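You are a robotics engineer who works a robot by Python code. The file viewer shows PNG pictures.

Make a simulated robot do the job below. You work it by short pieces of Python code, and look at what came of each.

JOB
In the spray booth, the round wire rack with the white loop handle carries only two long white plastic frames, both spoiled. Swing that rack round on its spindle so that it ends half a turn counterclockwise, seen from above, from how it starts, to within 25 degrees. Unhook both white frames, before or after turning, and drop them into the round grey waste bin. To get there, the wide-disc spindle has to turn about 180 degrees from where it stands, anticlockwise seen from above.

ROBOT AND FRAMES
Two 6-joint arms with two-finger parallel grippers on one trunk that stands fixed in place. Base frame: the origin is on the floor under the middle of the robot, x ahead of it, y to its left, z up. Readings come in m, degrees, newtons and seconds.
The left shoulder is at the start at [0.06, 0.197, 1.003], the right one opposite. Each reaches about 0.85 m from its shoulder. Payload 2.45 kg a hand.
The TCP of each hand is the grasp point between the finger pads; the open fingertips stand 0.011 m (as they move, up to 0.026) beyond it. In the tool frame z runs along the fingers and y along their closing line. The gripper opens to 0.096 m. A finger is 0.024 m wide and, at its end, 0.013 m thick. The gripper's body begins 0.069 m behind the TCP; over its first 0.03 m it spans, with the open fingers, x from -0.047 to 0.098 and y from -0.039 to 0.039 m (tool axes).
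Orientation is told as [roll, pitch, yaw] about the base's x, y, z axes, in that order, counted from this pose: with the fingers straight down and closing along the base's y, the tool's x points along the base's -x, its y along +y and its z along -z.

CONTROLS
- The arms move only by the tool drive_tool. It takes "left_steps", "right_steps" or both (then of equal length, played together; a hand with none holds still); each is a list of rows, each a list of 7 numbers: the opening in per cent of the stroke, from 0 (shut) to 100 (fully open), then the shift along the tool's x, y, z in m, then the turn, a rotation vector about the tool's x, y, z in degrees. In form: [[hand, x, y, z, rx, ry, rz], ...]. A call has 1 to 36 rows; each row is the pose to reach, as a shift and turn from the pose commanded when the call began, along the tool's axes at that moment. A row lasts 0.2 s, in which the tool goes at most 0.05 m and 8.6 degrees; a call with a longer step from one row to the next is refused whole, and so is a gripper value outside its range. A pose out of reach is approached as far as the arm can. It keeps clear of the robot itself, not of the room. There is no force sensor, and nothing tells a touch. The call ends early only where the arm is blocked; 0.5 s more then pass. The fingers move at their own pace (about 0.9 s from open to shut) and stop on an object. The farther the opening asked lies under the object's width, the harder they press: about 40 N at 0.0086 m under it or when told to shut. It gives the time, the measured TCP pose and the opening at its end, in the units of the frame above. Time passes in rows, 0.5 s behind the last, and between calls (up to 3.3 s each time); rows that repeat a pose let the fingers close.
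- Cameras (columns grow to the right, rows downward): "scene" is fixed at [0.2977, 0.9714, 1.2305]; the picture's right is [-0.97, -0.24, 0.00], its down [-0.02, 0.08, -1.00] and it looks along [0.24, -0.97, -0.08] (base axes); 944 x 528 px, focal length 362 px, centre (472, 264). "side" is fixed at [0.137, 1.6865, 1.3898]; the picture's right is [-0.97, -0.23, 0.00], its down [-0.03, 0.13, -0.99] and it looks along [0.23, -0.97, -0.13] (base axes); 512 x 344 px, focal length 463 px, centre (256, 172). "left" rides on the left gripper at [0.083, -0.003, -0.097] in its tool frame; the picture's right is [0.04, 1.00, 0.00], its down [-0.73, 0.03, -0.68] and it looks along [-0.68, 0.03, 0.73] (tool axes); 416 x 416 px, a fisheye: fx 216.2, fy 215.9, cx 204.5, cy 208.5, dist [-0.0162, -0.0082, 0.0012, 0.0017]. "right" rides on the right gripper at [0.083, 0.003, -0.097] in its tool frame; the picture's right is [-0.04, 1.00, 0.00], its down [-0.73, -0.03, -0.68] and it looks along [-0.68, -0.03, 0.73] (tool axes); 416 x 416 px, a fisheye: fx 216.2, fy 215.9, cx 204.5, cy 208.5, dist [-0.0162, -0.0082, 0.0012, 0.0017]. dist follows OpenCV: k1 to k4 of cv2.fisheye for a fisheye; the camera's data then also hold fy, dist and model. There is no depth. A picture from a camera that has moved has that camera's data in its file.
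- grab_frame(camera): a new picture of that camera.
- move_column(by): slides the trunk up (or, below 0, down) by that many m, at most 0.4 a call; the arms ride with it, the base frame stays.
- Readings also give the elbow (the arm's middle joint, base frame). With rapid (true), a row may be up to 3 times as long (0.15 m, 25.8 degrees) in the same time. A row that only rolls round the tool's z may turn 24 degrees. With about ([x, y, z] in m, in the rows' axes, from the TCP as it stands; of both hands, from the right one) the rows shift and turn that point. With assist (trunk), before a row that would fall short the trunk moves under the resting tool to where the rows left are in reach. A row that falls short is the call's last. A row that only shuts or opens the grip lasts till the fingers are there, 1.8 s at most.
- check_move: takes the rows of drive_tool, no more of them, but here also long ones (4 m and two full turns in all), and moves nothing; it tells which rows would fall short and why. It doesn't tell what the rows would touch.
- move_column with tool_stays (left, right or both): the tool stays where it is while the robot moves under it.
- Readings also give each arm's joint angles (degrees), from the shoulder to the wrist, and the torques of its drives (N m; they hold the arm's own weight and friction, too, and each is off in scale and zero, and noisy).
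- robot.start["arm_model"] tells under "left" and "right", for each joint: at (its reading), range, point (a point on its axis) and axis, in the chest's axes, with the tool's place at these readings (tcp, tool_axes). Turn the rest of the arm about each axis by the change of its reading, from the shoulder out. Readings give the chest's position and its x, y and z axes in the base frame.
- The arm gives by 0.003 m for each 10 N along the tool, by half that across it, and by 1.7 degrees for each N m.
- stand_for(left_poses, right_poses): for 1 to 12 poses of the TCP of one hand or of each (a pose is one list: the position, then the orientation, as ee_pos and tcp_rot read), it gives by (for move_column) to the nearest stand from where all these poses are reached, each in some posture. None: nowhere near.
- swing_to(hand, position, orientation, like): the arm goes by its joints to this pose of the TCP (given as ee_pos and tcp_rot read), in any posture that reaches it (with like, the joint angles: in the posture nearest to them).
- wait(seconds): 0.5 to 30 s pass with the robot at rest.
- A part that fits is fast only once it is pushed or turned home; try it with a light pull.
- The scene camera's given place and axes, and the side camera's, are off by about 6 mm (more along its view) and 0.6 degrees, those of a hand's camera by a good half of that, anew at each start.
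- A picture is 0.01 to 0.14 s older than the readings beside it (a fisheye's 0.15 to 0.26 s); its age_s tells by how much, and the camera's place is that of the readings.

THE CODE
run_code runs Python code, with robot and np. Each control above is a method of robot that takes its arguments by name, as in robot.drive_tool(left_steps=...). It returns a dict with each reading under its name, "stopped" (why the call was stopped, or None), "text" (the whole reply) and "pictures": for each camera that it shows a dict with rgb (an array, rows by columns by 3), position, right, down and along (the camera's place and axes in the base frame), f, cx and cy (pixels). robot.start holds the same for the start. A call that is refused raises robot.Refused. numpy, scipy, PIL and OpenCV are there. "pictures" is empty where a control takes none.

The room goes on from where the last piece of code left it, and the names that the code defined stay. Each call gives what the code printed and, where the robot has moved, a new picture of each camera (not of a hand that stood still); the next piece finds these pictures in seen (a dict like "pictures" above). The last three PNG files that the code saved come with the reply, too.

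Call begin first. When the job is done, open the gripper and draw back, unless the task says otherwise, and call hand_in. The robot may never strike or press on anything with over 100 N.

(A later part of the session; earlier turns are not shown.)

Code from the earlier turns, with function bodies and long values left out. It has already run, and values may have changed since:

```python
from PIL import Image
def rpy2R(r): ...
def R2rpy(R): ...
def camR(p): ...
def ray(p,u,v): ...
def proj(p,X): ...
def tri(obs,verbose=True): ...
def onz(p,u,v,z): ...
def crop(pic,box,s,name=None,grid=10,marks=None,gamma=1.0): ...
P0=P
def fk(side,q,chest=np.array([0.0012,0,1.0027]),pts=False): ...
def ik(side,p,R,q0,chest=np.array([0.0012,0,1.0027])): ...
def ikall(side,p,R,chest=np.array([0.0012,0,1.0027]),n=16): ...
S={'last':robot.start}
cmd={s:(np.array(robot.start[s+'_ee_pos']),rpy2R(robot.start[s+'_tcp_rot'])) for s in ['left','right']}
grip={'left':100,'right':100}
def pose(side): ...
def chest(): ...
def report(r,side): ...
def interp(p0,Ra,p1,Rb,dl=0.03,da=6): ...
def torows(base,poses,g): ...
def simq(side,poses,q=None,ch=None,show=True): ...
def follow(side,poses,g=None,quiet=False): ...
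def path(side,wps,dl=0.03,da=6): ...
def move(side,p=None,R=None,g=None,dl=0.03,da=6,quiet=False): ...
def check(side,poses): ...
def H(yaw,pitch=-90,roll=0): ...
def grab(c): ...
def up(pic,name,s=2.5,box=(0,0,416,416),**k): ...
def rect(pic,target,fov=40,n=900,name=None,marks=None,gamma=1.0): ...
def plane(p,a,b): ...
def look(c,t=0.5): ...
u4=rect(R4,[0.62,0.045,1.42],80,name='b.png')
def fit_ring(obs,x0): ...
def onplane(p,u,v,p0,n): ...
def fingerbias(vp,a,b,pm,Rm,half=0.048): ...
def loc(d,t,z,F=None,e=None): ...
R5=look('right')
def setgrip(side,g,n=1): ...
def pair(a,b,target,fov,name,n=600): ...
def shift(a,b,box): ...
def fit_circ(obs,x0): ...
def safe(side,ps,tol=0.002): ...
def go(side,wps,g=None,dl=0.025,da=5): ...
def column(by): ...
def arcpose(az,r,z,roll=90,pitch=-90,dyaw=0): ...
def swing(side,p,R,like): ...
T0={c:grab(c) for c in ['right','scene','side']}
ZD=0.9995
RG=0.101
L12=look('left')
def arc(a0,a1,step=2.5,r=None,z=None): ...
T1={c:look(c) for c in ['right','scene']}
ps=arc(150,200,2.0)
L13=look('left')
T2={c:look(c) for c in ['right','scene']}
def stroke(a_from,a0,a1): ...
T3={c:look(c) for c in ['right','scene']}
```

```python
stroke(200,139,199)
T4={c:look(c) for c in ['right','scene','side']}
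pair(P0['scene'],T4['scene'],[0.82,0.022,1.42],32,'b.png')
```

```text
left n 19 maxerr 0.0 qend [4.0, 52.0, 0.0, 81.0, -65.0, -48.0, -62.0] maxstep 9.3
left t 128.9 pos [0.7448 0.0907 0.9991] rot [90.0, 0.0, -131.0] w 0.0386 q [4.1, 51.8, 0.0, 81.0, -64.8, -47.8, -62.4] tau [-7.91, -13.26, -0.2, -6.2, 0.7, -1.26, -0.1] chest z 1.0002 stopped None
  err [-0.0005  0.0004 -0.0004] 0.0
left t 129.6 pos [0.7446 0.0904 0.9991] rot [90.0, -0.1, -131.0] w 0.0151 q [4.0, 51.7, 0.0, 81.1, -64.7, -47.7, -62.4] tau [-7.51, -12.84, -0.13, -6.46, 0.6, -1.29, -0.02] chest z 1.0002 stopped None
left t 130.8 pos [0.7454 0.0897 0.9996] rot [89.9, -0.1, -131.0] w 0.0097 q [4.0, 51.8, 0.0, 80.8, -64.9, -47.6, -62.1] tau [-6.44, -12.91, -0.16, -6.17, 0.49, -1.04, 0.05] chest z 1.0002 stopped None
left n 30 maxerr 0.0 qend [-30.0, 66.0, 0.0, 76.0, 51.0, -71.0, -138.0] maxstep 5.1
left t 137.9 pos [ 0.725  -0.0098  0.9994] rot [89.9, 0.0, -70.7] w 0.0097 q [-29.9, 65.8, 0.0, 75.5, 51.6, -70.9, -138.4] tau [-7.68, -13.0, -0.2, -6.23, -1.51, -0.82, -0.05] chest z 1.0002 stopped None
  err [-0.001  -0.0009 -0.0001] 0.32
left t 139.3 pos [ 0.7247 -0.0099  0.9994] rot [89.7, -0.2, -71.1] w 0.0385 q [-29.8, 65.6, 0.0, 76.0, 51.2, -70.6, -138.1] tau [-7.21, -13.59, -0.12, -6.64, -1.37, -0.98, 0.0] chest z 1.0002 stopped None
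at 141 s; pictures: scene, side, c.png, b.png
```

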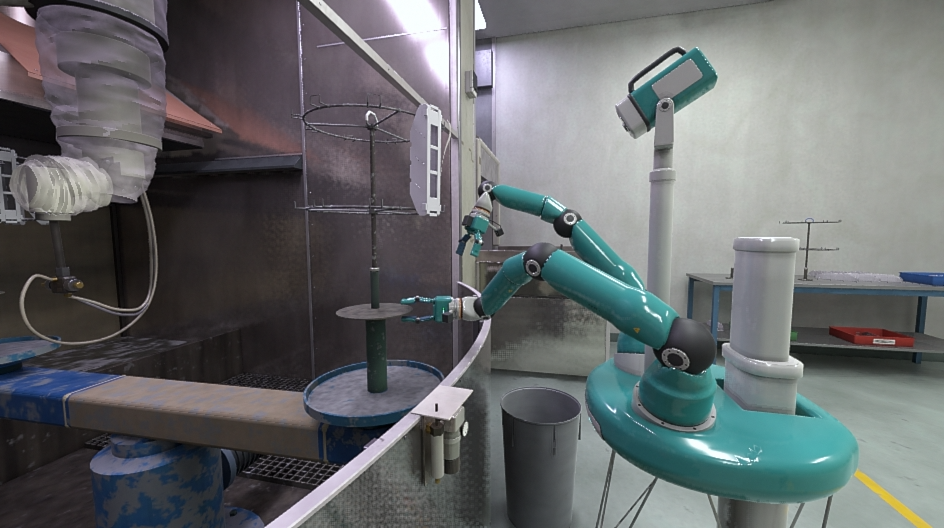

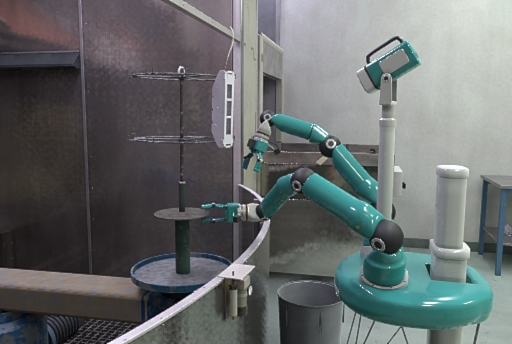

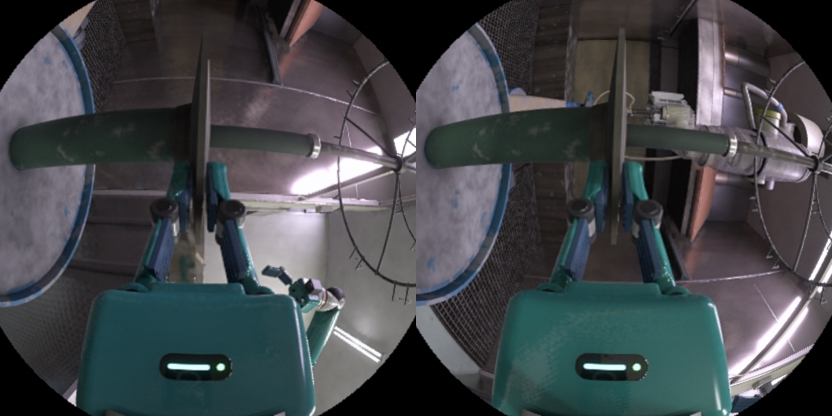

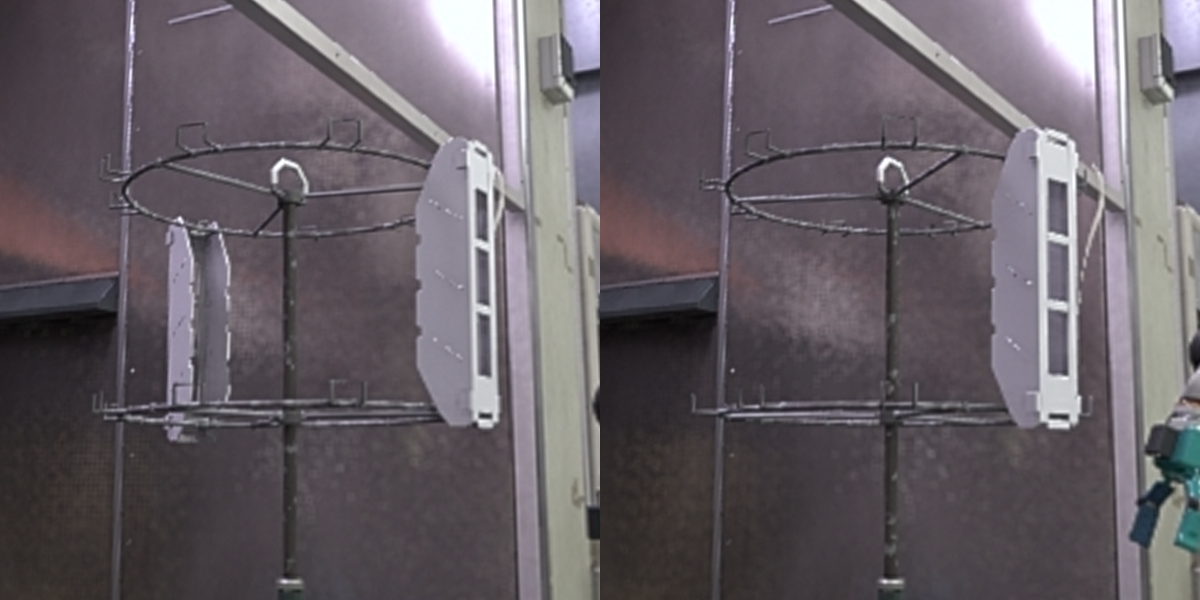

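```python
ps=path('left',[arcpose(197,0.17,ZD),arcpose(175,0.24,1.04),([0.54,0.22,1.10],H(-26,-88,90)),([0.50,0.40,1.16],H(-18,-92,90))],0.025,5)
simq('left',ps)
assert safe('left',ps)
r=follow('left',ps)
psr=path('right',[([0.50,-0.18,1.22],H(20,-50)),([0.47,-0.08,1.28],H(0,-85))],0.025,5)
simq('right',psr)
```

```text
0 [-31.0, 64.0, 0.0, 82.0, 51.0, -74.0, -136.0] 0.0
4 [-32.0, 50.0, 0.0, 110.0, 41.0, -77.0, -123.0] 0.0
8 [-21.0, 30.0, 0.0, 133.0, 14.0, -71.0, -114.0] 0.0
12 [-1.0, 14.0, 0.0, 137.0, -19.0, -55.0, -100.0] 0.0
16 [19.0, 5.0, 0.0, 131.0, -58.0, -50.0, -71.0] 0.0
20 [32.0, 1.0, 0.0, 125.0, -72.0, -56.0, -57.0] 0.0
23 [42.0, 0.0, 0.0, 117.0, -79.0, -61.0, -48.0] 0.0
left n 24 maxerr 0.0 qend [42.0, 0.0, 0.0, 117.0, -79.0, -61.0, -48.0] maxstep 12.0
left t 146.1 pos [0.5002 0.4015 1.1607] rot [92.0, 0.1, -108.1] w 0.0385 q [41.9, 0.1, 0.0, 116.8, -79.3, -61.1, -47.8] tau [-2.41, -7.49, -0.17, -6.51, 1.06, -1.1, -0.01] chest z 1.0002 stopped None
  err [0.0002 0.0015 0.0007] 0.14
0 [-9.0, 27.0, 0.0, 54.0, -6.0, 80.0, -34.0] 0.0
2 [-10.0, 16.0, 0.0, 71.0, -6.0, 67.0, -28.0] 0.0
4 [-12.0, 7.0, 0.0, 84.0, -8.0, 56.0, -21.0] 0.0
6 [-15.0, -1.0, 0.0, 94.0, -12.0, 46.0, -11.0] 0.0
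8 [-20.0, -7.0, 0.0, 103.0, -24.0, 38.0, 5.0] 0.0
10 [-27.0, -9.0, 0.0, 109.0, -46.0, 32.0, 31.0] 0.0
12 [-35.0, -9.0, 0.0, 115.0, -73.0, 33.0, 61.0] 0.0
14 [-42.0, -7.0, 0.0, 118.0, -93.0, 41.0, 85.0] 0.0
16 [-48.0, -4.0, 0.0, 121.0, -106.0, 52.0, 100.0] 0.0
at 146 s; pictures: scene, left, side
```

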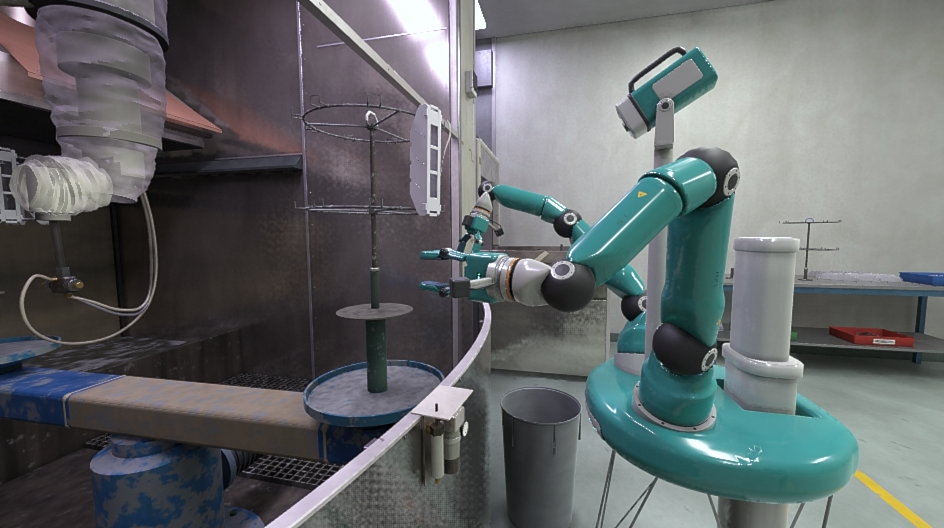

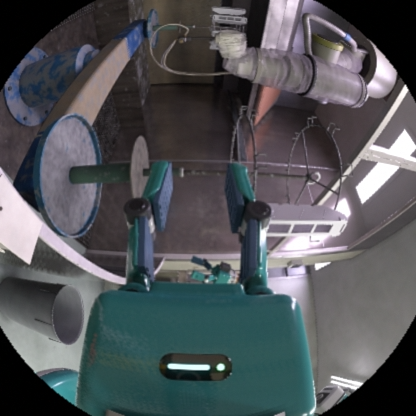

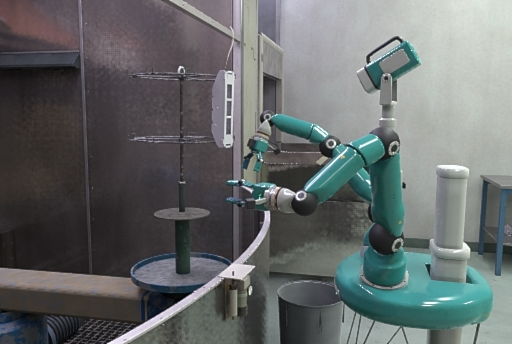

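```python
r=go('right',[([0.50,-0.18,1.22],H(20,-50)),([0.47,-0.08,1.28],H(0,-85))])
r=go('left',[([0.46,0.42,1.43],H(-20,-88,90))],g=100)
r=column(0.105)
azB=np.radians(161);erB=np.array([np.cos(azB),np.sin(azB),0]);FB=np.array([0.82,0.024,0])+0.223*erB
r=go('right',[([0.50,0.04,1.39],H(-10,-90)),(loc(-0.08,0,1.40,FB,erB),H(-19,-90))])
R9=look('right');L14=grab('left')
u9=rect(R9,loc(0,0,1.42,FB,erB),80,name='a.png',marks=[np.array([loc(0,t,z,FB,erB) for t in (-.025,0,.025) for z in np.arange(1.27,1.55,.02)])])
w14=rect(L14,loc(0.05,0,1.42,FB,erB),50,name='b.png',marks=[np.array([loc(0,t,z,FB,erB) for t in (-.025,0,.025) for z in np.arange(1.27,1.55,.02)])])
```

```text
right n 17 maxerr 0.0 qend [-48.0, -4.0, 0.0, 121.0, -106.0, 52.0, 100.0] maxstep 15.4
right t 149.9 pos [ 0.4708 -0.0826  1.2805] rot [1.1, -85.1, -1.2] w 0.096 q [-48.1, -3.8, 0.0, 120.4, -105.9, 52.6, 100.4] tau [-3.04, -3.36, -0.41, -7.42, -0.84, 0.34, 0.05] chest z 1.0002 stopped None
  err [ 0.0008 -0.0026  0.0005] 0.17
left n 11 maxerr 0.0 qend [34.0, -5.0, 0.0, 65.0, -119.0, -64.0, 21.0] maxstep 7.9
left t 152.4 pos [0.4589 0.421  1.4316] rot [87.9, 0.0, -109.9] w 0.0961 q [34.2, -5.2, 0.0, 64.1, -119.4, -63.9, 22.0] tau [-2.24, -6.78, -0.15, -6.47, 1.55, 0.57, -0.09] chest z 1.0001 stopped None
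  err [-0.0011  0.001   0.0016] 0.14
left t 154.3 pos [0.4606 0.4204 1.5349] rot [88.1, 0.0, -109.9] w 0.0961 q [34.3, -5.4, 0.0, 64.7, -119.0, -63.7, 21.4] tau [-2.73, -6.55, -0.15, -7.12, 1.38, 0.51, 0.05] chest z 1.1061 stopped None
  err [ 0.0006  0.0004 -0.0001]
right t 154.3 pos [ 0.4721 -0.0813  1.3842] rot [0.5, -85.0, -0.5] w 0.096 q [-47.9, -3.8, 0.0, 120.6, -106.1, 52.3, 100.6] tau [-3.56, -3.63, -0.05, -8.09, -0.72, 0.39, -0.11] chest z 1.1061 stopped None
  err [ 0.0021 -0.0013 -0.0008]
right n 9 maxerr 0.0 qend [-60.0, 44.0, 0.0, 67.0, -100.0, 82.0, 94.0] maxstep 10.0
!! time: 156.5
left_ee_pos: [0.4598, 0.4203, 1.5352]
left_tcp_rot: [88.1, 0.0, -109.8]
left_width: 0.0961
left_joint angles: [34.3, -5.3, 0.0, 64.5, -119.0, -63.7, 21.5]
left_joint torques: [-2.0, -6.42, -0.03, -6.77, 1.46, 0.47, -0.01]
left_elbow: [0.0636, 0.3147, 1.4232]
right_ee_pos: [0.5209, 0.0882, 1.3963]
right_tcp_rot: [-70.0, -89.9, 54.3]
right_width: 0.096
right_joint angles: [-59.7, 35.0, 0.0, 82.5, -102.1, 78.8, 99.9]
right_joint torques: [-4.66, -12.16, -0.02, -7.24, -1.18, 0.22, 0.02]
right_elbow: [0.1713, -0.1055, 1.411]
right hand out of reach, approached as far as the arm can: row 8 (row 8: the arm would meet the robot's body; short by 0.012 m and 1.0 degrees)
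right joints allow a turn about the tool's z of: [70.0, -270.0]
trunk travel left (down, up): [-0.583, 0.007]
chest position: [-0.0004, 0.0008, 1.1061]
chest axes: [[1.0, 0.0, -0.0003], [0.0, 1.0, -0.0002], [0.0003, 0.0002, 1.0]]
at 157 s; pictures: scene, right, left, side, a.png, b.png
```

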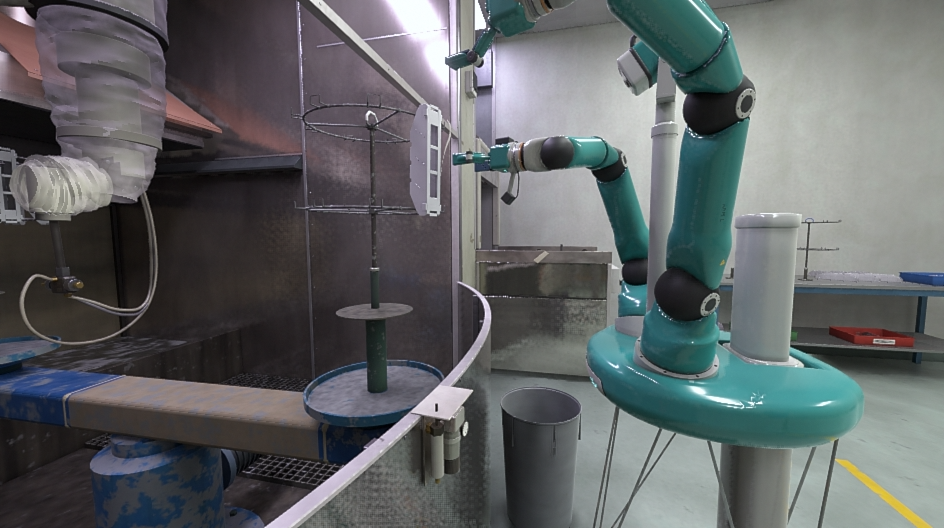

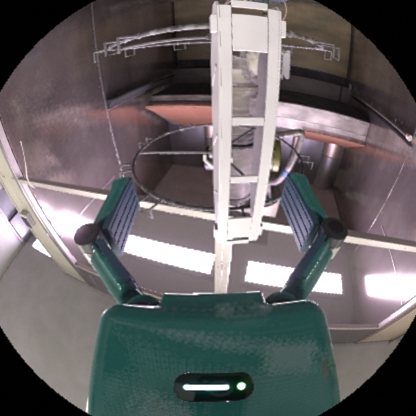

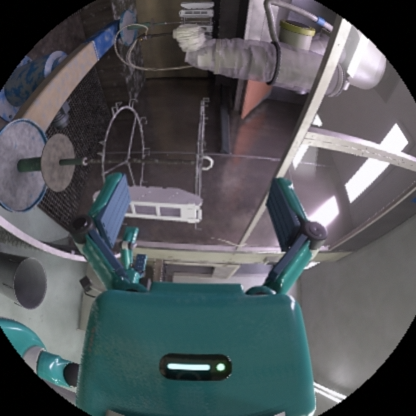

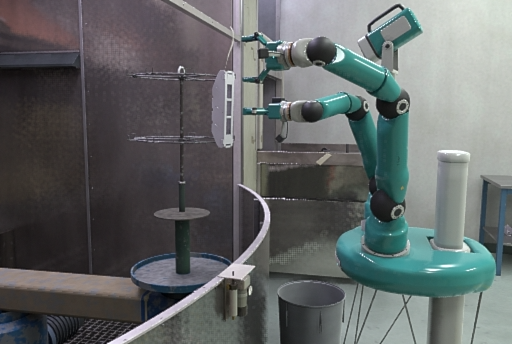

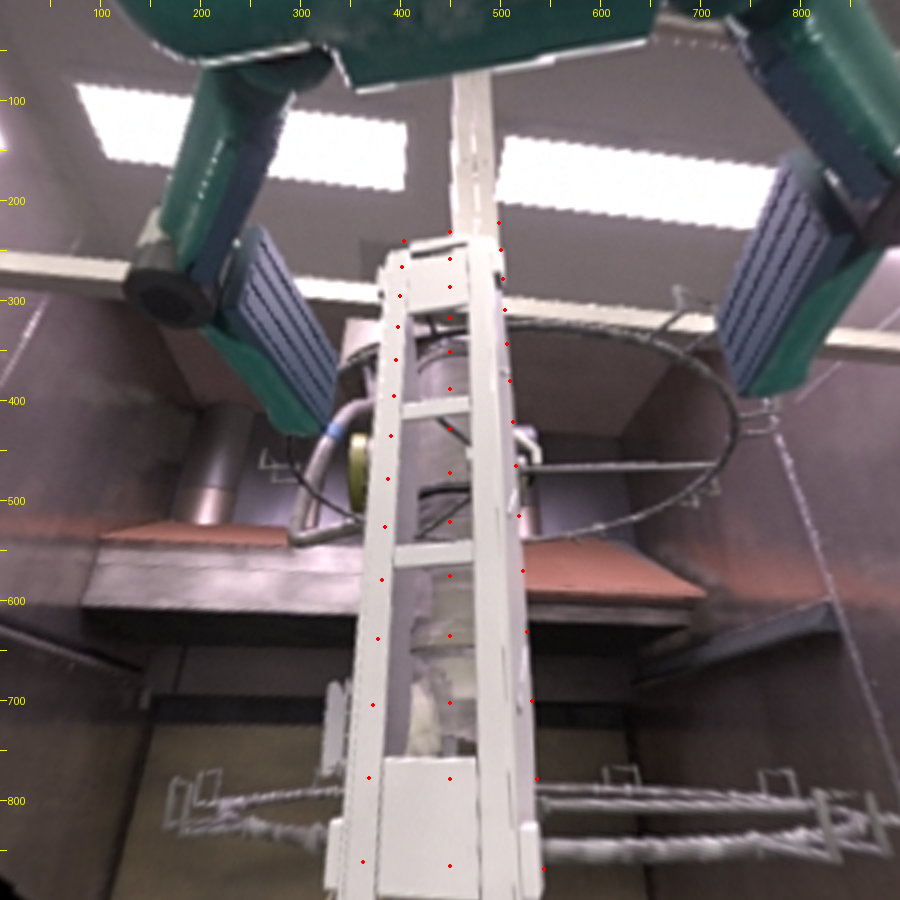

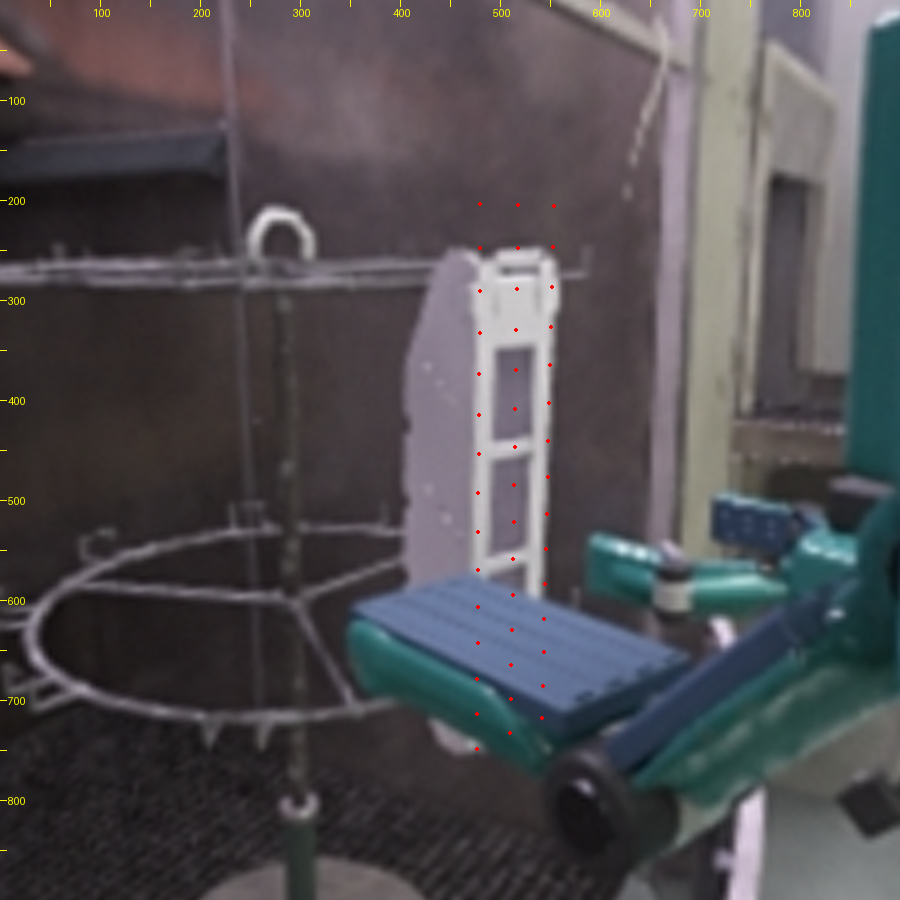

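```python
print('bar2 topL');a=tri([(u9,396,546),(w14,489,558)])
print('bar2 topR');b=tri([(u9,472,540),(w14,528,553)])
print('bar1 topL');c=tri([(u9,404,405),(w14,492,443)])
print('bar1 topR');d=tri([(u9,470,396),(w14,532,437)])
print('by known height')
for uv,z in [((396,546),1.383),((472,540),1.383),((404,405),1.443),((470,396),1.443),((407,315),1.492),((468,303),1.492)]:
    print(onz(u9,*uv,z).round(4))
m=(a+b+c+d)/4;print(m,np.degrees(np.arctan2(m[1]-.024,m[0]-.82)),np.hypot(m[1]-.024,m[0]-.82))
azB=np.radians(160);erB=np.array([np.cos(azB),np.sin(azB),0]);FB=np.array([0.82,0.024,0])+0.225*erB
for z in [1.36,1.39,1.42]:
    for dd in [0.024,-0.02,-0.04]:
        q,e=ik('right',loc(dd,0,z,FB,erB),H(-20,-90),S['last']['right_joint angles'],chest());print(z,dd,q.round(1).tolist(),round(e,4))
ps=path('right',[(loc(-0.035,-0.01,1.385,FB,erB),H(-17,-90)),(loc(-0.02,0,1.385,FB,erB),H(-20,-90)),(loc(0.024,0,1.385,FB,erB),None),(loc(0.024,0,1.411,FB,erB),None),(loc(-0.02,0,1.411,FB,erB),None),([0.53,0.04,1.41],H(-12,-90))],0.02,4)
check('right',ps);
```

```text
bar2 topL
[0.6109 0.1164 1.3789] res [-2.3  3.9  3.3 -5.8]
bar2 topR
[0.5998 0.0913 1.3775] res [-3.2  5.4  5.4 -8.2]
bar1 topL
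[0.6095 0.1164 1.4379] res [-2.5  4.4  4.  -4.6]
bar1 topR
[0.5995 0.0907 1.4374] res [-2.4  4.4  4.6 -4.6]
by known height
[0.6182 0.1156 1.383 ]
[0.6089 0.0887 1.383 ]
[0.6135 0.1154 1.443 ]
[0.604 0.089 1.443]
[0.6116 0.1162 1.492 ]
[0.601  0.0894 1.492 ]
[0.60490148 0.10370066 1.40795281] 159.66877299041604 0.22938955451346896
1.36 0.024 [-49.7, 51.4, 0.0, 59.6, -104.5, 72.8, 95.6] 0.0
1.36 -0.02 [-54.0, 48.6, 0.0, 66.3, -103.6, 77.5, 98.5] 0.0
1.36 -0.04 [-56.0, 47.7, 0.0, 68.6, -102.9, 79.6, 99.5] 0.0
1.39 0.024 [-50.4, 52.1, 0.0, 52.6, -102.3, 71.9, 88.9] 0.0
1.39 -0.02 [-54.6, 48.8, 0.0, 60.1, -102.0, 76.7, 92.3] 0.0
1.39 -0.04 [-56.6, 47.8, 0.0, 62.7, -101.6, 78.9, 93.5] 0.0
1.42 0.024 [-51.0, 53.9, 0.0, 43.4, -99.7, 71.1, 81.1] 0.0
1.42 -0.02 [-55.2, 49.9, 0.0, 52.3, -100.2, 76.0, 85.5] 0.0
1.42 -0.04 [-57.1, 48.6, 0.0, 55.3, -100.1, 78.2, 86.8] 0.0
right hand would fall short: row 1, 2, 3, 4, 5, 6, 7, 8, 9, 10, 11, 12, 13, 14 (row 1: the arm would meet the robot's body; short by 0.017 m and 0.0 degrees; another posture of the arm reaches the last pose; with assist the robot looks for a place from which the rows are in reach)
at 157 s; pictures: scene, side
```

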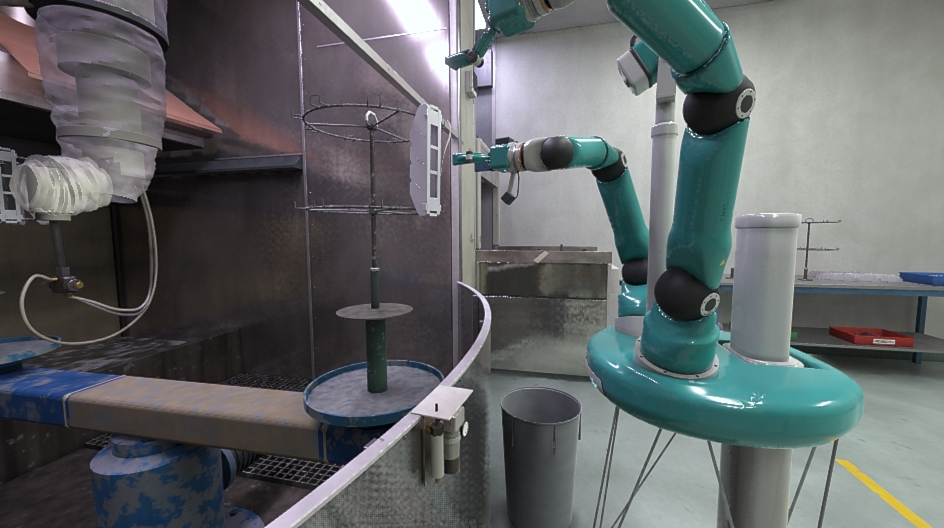

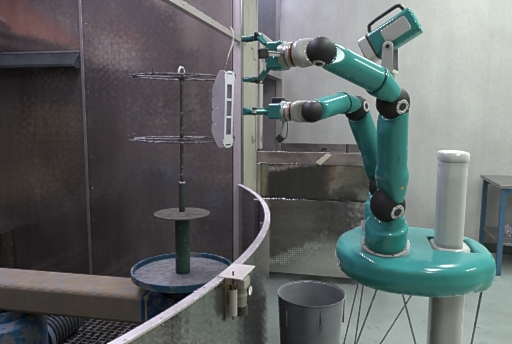

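```python
r=go('right',[([0.53,0.05,1.39],H(-10,-90))])
def chk(side,ps):
    r=robot.check_move(**{side+'_steps':torows(cmd[side],ps,grip[side])});return r['text']
for z in [1.35,1.385,1.42]:
  for yaw in [-20,-14]:
    for dd in [0.024,-0.02]:
        ps=path('right',[([0.60,0.04,z],H(-8,-90)),(loc(dd,0,z,FB,erB),H(yaw,-90))],0.02,4)
        print(z,yaw,dd,len(ps),chk('right',ps)[:170])
```

```text
right n 2 maxerr 0.0 qend [-55.0, 26.0, 0.0, 95.0, -107.0, 70.0, 105.0] maxstep 6.5
right t 157.9 pos [0.528  0.0496 1.3908] rot [88.3, -89.6, -98.2] w 0.096 q [-55.4, 26.2, 0.0, 94.5, -106.6, 70.4, 105.0] tau [-4.56, -10.55, 0.0, -7.36, -0.98, 0.45, 0.02] chest z 1.1061 stopped None
  err [-0.002  -0.0004  0.0008] 0.41
1.35 -20 0.024 9 right hand would fall short: row 7, 8, 9 (row 7: the arm would meet the robot's body; short by 0.007 m and 1.0 degrees; no clear posture reaches the last pose from here; 
1.35 -20 -0.02 9 right hand would fall short: row 7, 8, 9 (row 7: the arm would meet the robot's body; short by 0.007 m and 1.0 degrees; no clear posture reaches the last pose from here; 
1.35 -14 0.024 9 right hand would fall short: row 8, 9 (row 8: the arm would meet the robot's body; short by 0.015 m and 2.0 degrees; no clear posture reaches the last pose from here; it 
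1.35 -14 -0.02 9 right hand would fall short: row 8, 9 (row 8: the arm would meet the robot's body; short by 0.016 m and 2.0 degrees; no clear posture reaches the last pose from here; it 
1.385 -20 0.024 8 right hand would fall short: row 6, 7, 8 (row 6: the arm would meet the robot's body; short by 0.007 m and 1.0 degrees; no clear posture reaches the last pose from here; 
1.385 -20 -0.02 8 right hand would fall short: row 6, 7, 8 (row 6: the arm would meet the robot's body; short by 0.006 m and 1.0 degrees; no clear posture reaches the last pose from here; 
1.385 -14 0.024 8 right hand would fall short: row 7, 8 (row 7: the arm would meet the robot's body; short by 0.015 m and 2.0 degrees; no clear posture reaches the last pose from here; it 
1.385 -14 -0.02 8 right hand would fall short: row 7, 8 (row 7: the arm would meet the robot's body; short by 0.014 m and 1.0 degrees; no clear posture reaches the last pose from here; it 
1.42 -20 0.024 8 right hand would fall short: row 6, 7, 8 (row 6: the arm would meet the robot's body; short by 0.008 m and 2.0 degrees; no clear posture reaches the last pose from here; 
1.42 -20 -0.02 8 right hand would fall short: row 6, 7, 8 (row 6: the arm would meet the robot's body; short by 0.008 m and 1.0 degrees; no clear posture reaches the last pose from here; 
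1.42 -14 0.024 8 right hand would fall short: row 7, 8 (row 7: the arm would meet the robot's body; short by 0.017 m and 2.0 degrees; no clear posture reaches the last pose from here; it 
1.42 -14 -0.02 8 right hand would fall short: row 7, 8 (row 7: the arm would meet the robot's body; short by 0.017 m and 2.0 degrees; no clear posture reaches the last pose from here; it
at 158 s; pictures: scene, right, side
```

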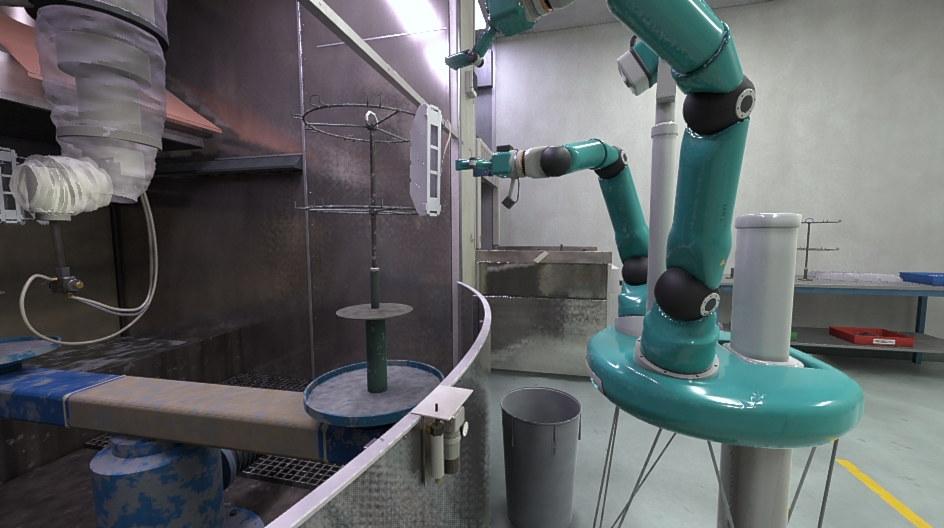

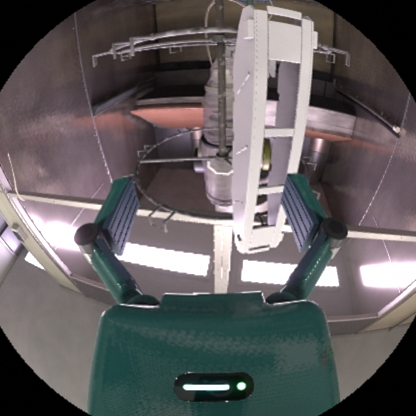

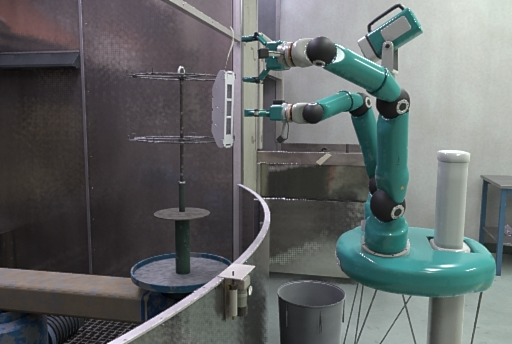

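```python
r=go('right',[([0.49,-0.04,1.39],H(0,-88))])
wl=[([0.50,0.40,1.26],H(-20,-90,90)),([0.58,0.27,1.12],H(-35,-88,90)),arcpose(140,0.22,1.03),arcpose(140,0.155,ZD)]
ps=path('left',wl,0.025,5)
simq('left',ps);assert safe('left',ps)
t=chk('left',ps+[arcpose(140,RG,ZD),arcpose(152,RG,ZD)]);print(t)
assert 'every row' in t
r=follow('left',ps,g=60)
L15=look('left')
rect(L15,[0.76,0.06,1.0],70,600,name='a.png');
```

```text
right n 4 maxerr 0.0 qend [-50.0, 4.0, 0.0, 116.0, -111.0, 55.0, 106.0] maxstep 6.5
right t 159.2 pos [ 0.4918 -0.0391  1.3885] rot [16.0, -88.1, -16.1] w 0.096 q [-50.0, 4.2, 0.0, 116.1, -110.8, 55.9, 106.6] tau [-4.12, -4.65, 0.14, -8.09, -0.73, 0.64, -0.11] chest z 1.1061 stopped None
  err [ 0.0018  0.0009 -0.0015] 0.56
0 [35.0, -7.0, 0.0, 72.0, -116.0, -62.0, 15.0] 0.0
5 [39.0, -8.0, 0.0, 98.0, -99.0, -58.0, -13.0] 0.0
10 [41.0, -1.0, 0.0, 113.0, -85.0, -60.0, -41.0] 0.0
15 [35.0, 11.0, 0.0, 118.0, -78.0, -61.0, -57.0] 0.0
20 [28.0, 26.0, 0.0, 115.0, -75.0, -61.0, -68.0] 0.0
25 [20.0, 42.0, 0.0, 108.0, -67.0, -62.0, -77.0] 0.0
30 [12.0, 58.0, 0.0, 90.0, -61.0, -59.0, -77.0] 0.0
left n 31 maxerr 0.0 qend [12.0, 58.0, 0.0, 90.0, -61.0, -59.0, -77.0] maxstep 7.8
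every row is in reach
left t 165.9 pos [0.7042 0.1235 0.9981] rot [90.0, -0.2, -130.0] w 0.058 q [12.0, 57.9, 0.0, 90.3, -61.1, -59.0, -77.2] tau [-7.02, -12.87, 0.03, -4.77, 0.41, -1.32, -0.07] chest z 1.1061 stopped None
  err [ 0.0014 -0.0001 -0.0014] 0.2
at 166 s; pictures: scene, right, left, side, a.png
```

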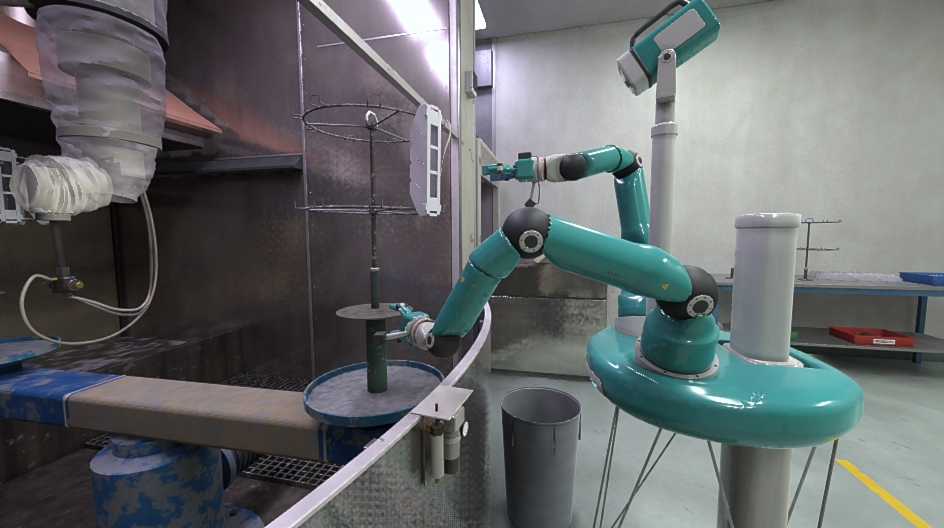

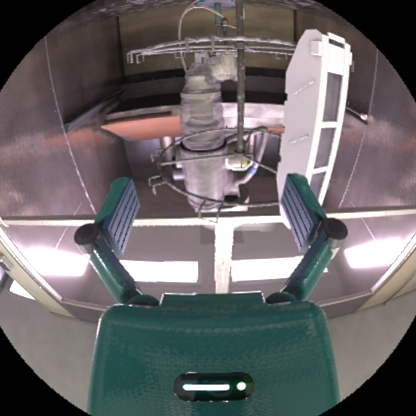

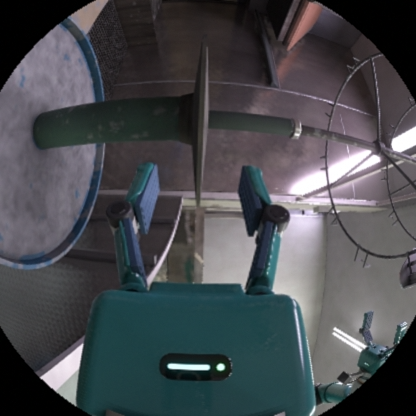

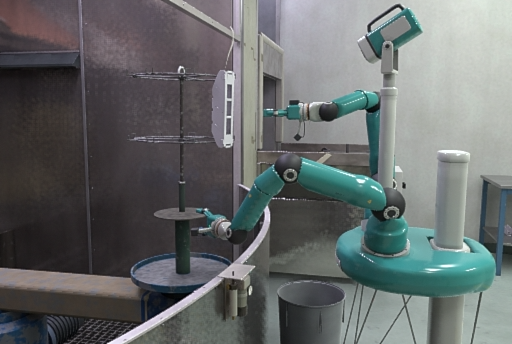

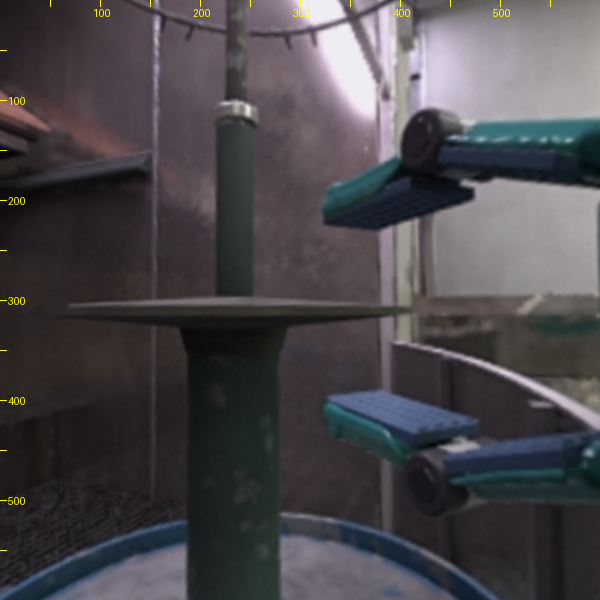

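```python
r=go('left',[arcpose(140,RG,ZD)],g=40,dl=0.012)
setgrip('left',16,1);setgrip('left',3,3)
ps=arc(140,153,1.5);assert safe('left',ps);follow('left',ps)
robot.wait(seconds=0.5)
setgrip('left',45,2)
r=go('left',[arcpose(152,0.16,ZD)],dl=0.015)
wl=[arcpose(142,0.22,1.03),([0.58,0.27,1.12],H(-35,-88,90)),([0.50,0.40,1.26],H(-20,-90,90)),([0.44,0.40,1.55],H(-20,-88,90))]
r=go('left',wl,g=100)
azB=np.radians(172.7);erB=np.array([np.cos(azB),np.sin(azB),0]);FB=np.array([0.82,0.0225,0])+0.225*erB
r=go('right',[(loc(-0.075,0,1.405,FB,erB),H(-7.3,-90))])
R10=look('right');L16=grab('left')
mk=[np.array([loc(0,t,z,FB,erB) for t in (-.025,0,.025) for z in np.arange(1.27,1.55,.02)])]
u10=rect(R10,loc(0,0,1.42,FB,erB),80,name='a.png',marks=mk)
w16=rect(L16,loc(0.05,0,1.42,FB,erB),50,name='b.png',marks=mk)
pair(P0['scene'],grab('scene'),[0.7,0.05,1.42],24,'c.png')
```

```text
left n 5 maxerr 0.0 qend [8.0, 64.0, 0.0, 78.0, -60.0, -54.0, -73.0] maxstep 2.8
left t 167.9 pos [0.7445 0.0896 0.9993] rot [90.0, -0.3, -129.9] w 0.0381 q [7.5, 63.6, 0.0, 78.7, -59.8, -53.7, -72.6] tau [-8.1, -13.17, -0.15, -5.93, 0.36, -1.29, 0.03] chest z 1.1061 stopped None
  err [ 0.0004  0.0007 -0.0002] 0.32
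left t 168.6 pos [0.7437 0.0875 0.9998] rot [90.0, -0.1, -129.9] w 0.0147 q [7.5, 63.6, 0.0, 78.9, -59.7, -53.9, -73.0] tau [-7.86, -13.55, 0.01, -5.56, 0.39, -1.36, -0.05] chest z 1.1061 stopped None
left t 170.4 pos [0.7447 0.0891 0.9997] rot [89.8, 0.0, -129.8] w 0.0096 q [7.5, 63.6, 0.0, 78.9, -59.7, -53.7, -73.0] tau [-8.28, -16.07, -0.17, -7.43, 0.88, -2.47, 0.18] chest z 1.1072 stopped None
left n 9 maxerr 0.0 qend [2.0, 62.0, 0.0, 91.0, -32.0, -57.0, -94.0] maxstep 3.2
left t 172.6 pos [0.7332 0.0707 1.0001] rot [89.7, 0.2, -116.4] w 0.0096 q [1.2, 61.3, 0.0, 91.4, -31.4, -56.7, -94.2] tau [-9.71, -14.22, -0.09, -6.33, -0.86, -2.4, 0.08] chest z 1.1072 stopped None
  err [0.0017 0.0008 0.0006] 0.7
left t 174.5 pos [0.7309 0.0708 1.0003] rot [89.8, -0.2, -117.0] w 0.0437 q [1.4, 61.3, 0.0, 91.4, -32.2, -57.1, -93.6] tau [-7.63, -12.89, -0.15, -5.26, -0.13, -1.41, 0.01] chest z 1.1057 stopped None
left n 4 maxerr 0.0 qend [6.0, 56.0, 0.0, 105.0, -36.0, -65.0, -97.0] maxstep 3.4
left t 176.3 pos [0.6816 0.0988 1.0002] rot [89.8, -0.1, -117.9] w 0.0437 q [5.4, 55.7, 0.0, 104.4, -35.4, -63.9, -96.3] tau [-6.58, -11.74, -0.06, -4.72, -0.31, -1.48, 0.03] chest z 1.1057 stopped None
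  err [ 0.0014 -0.0003  0.0007] 0.24
left n 31 maxerr 0.0 qend [32.0, -9.0, 0.0, 67.0, -121.0, -63.0, 24.0] maxstep 8.4
left t 183.1 pos [0.4403 0.3998 1.5518] rot [88.0, 0.1, -109.9] w 0.0958 q [31.5, -9.3, 0.0, 66.5, -122.0, -62.7, 24.7] tau [-1.99, -5.69, 0.0, -6.29, 1.56, 0.63, -0.05] chest z 1.1057 stopped None
  err [ 0.0003 -0.0002  0.0018] 0.14
right n 5 maxerr 0.0 qend [-57.0, 25.0, 0.0, 93.0, -106.0, 68.0, 102.0] maxstep 5.5
right t 184.8 pos [0.5245 0.0609 1.4057] rot [77.0, -89.7, -84.3] w 0.096 q [-56.6, 25.4, 0.0, 92.6, -105.4, 68.0, 102.0] tau [-4.01, -10.53, 0.02, -7.27, -1.05, 0.3, 0.08] chest z 1.1057 stopped None
  err [0.0021 0.0003 0.0007] 0.3
at 185 s; pictures: scene, right, left, side, a.png, b.png, c.png
```

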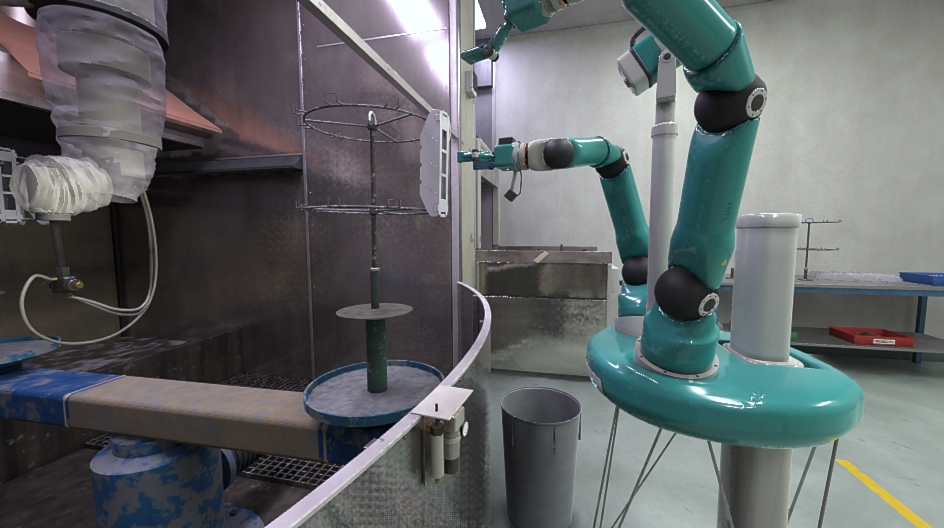

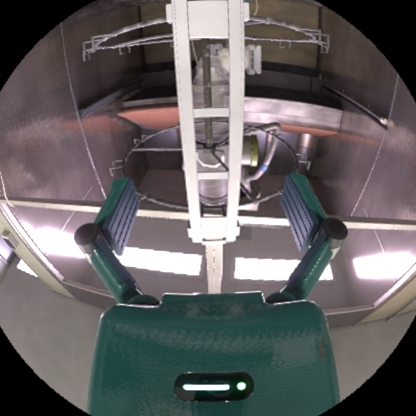

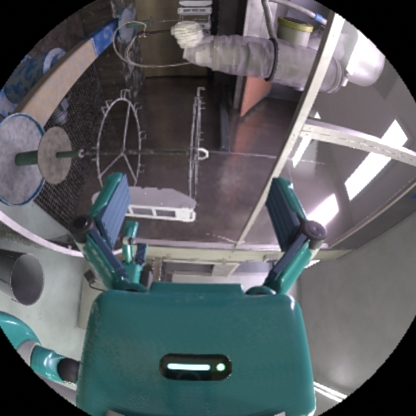

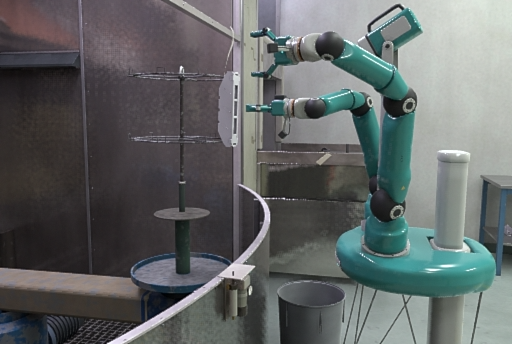

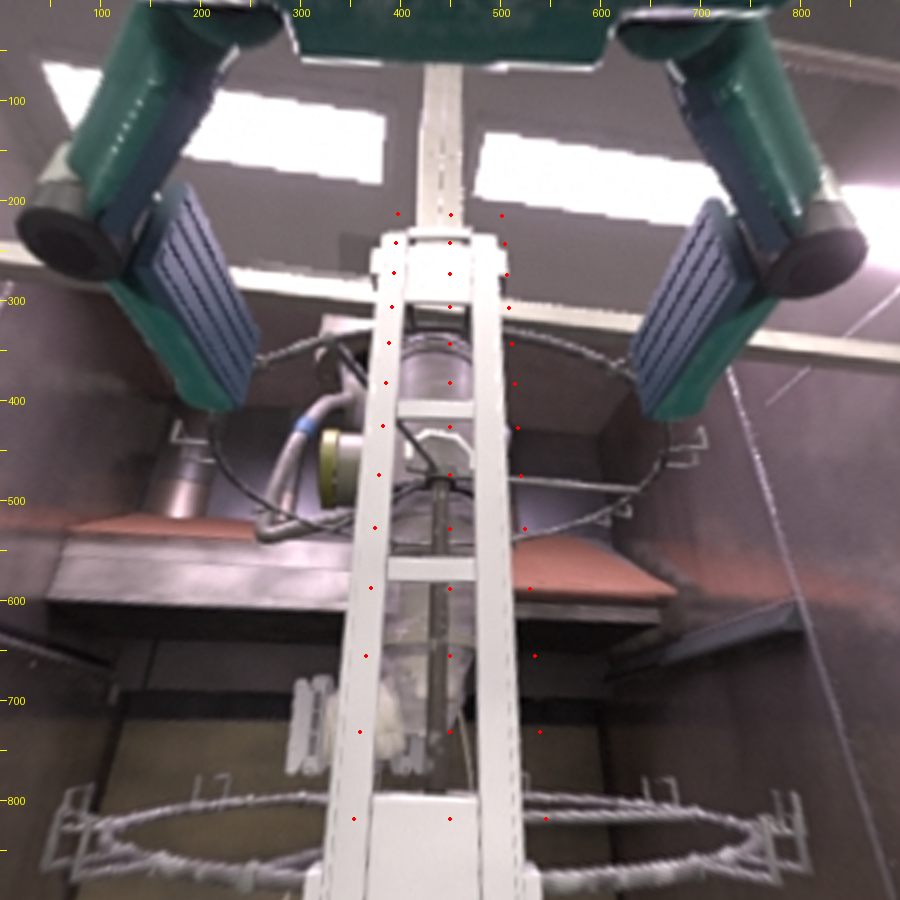

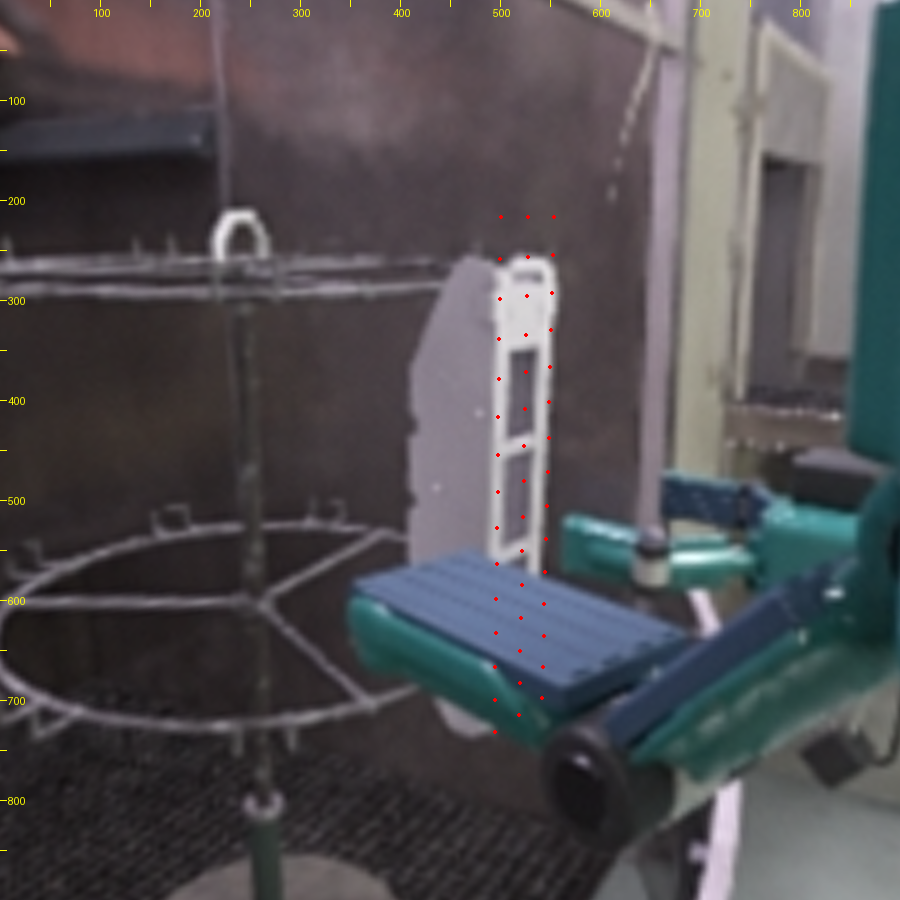

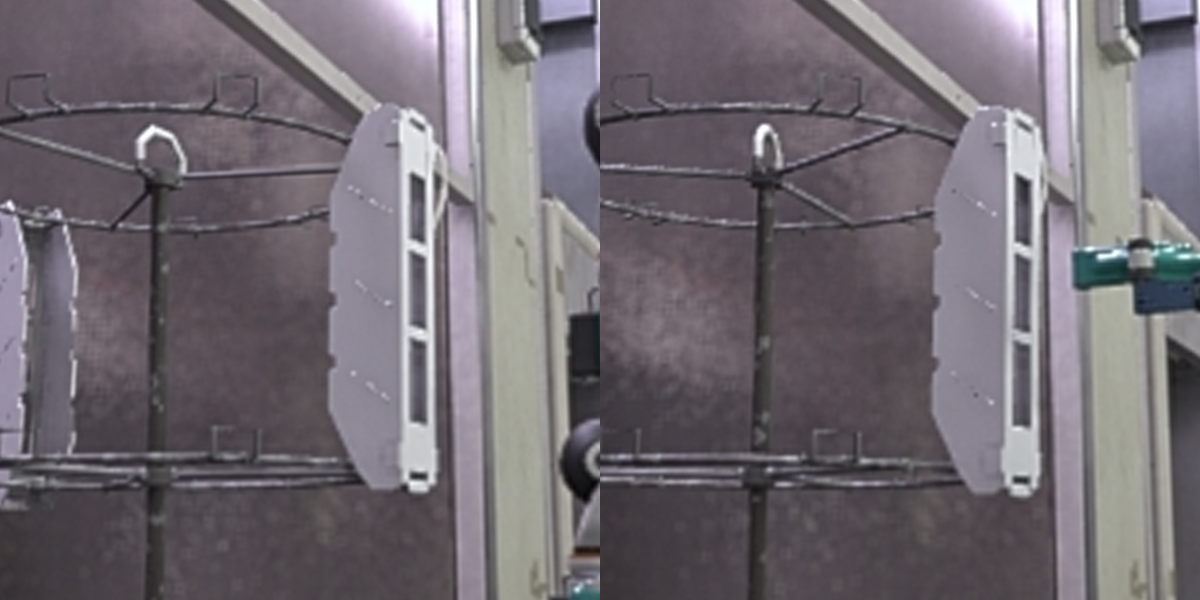

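```python
for vp,pts in [(u4,[((391,525),1.383),((474,525),1.383),((399,372),1.443),((473,373),1.443)]),(u10,[((388,558),1.381),((475,558),1.381),((397,401),1.441),((473,402),1.441)])]:
    print(np.mean([onz(vp,*uv,z) for uv,z in pts],0).round(4))
FB=np.array([0.601,0.0535,0]);azB=np.radians(172.3);erB=np.array([np.cos(azB),np.sin(azB),0])
r=go('right',[(loc(-0.03,0,1.403,FB,erB),H(-7.7,-90))],dl=0.02)
R11=look('right')
pair(R5,R11,loc(0,0,1.42),80,'a.png')
u11=rect(R11,loc(0,0,1.42,FB,erB),80,name='b.png')
```

```text
[0.6011 0.0536 1.413 ]
[0.5994 0.0567 1.411 ]
right n 3 maxerr 0.0 qend [-52.0, 30.0, 0.0, 86.0, -107.0, 64.0, 101.0] maxstep 2.6
right t 186.4 pos [0.5741 0.0571 1.4018] rot [71.6, -89.7, -79.3] w 0.096 q [-51.5, 30.1, 0.0, 85.3, -107.0, 63.5, 100.6] tau [-4.83, -12.05, -0.05, -7.62, -1.06, 0.26, 0.07] chest z 1.1057 stopped None
  err [ 0.0028 -0.0004 -0.0012] 0.3
at 187 s; pictures: scene, right, side, a.png, b.png
```

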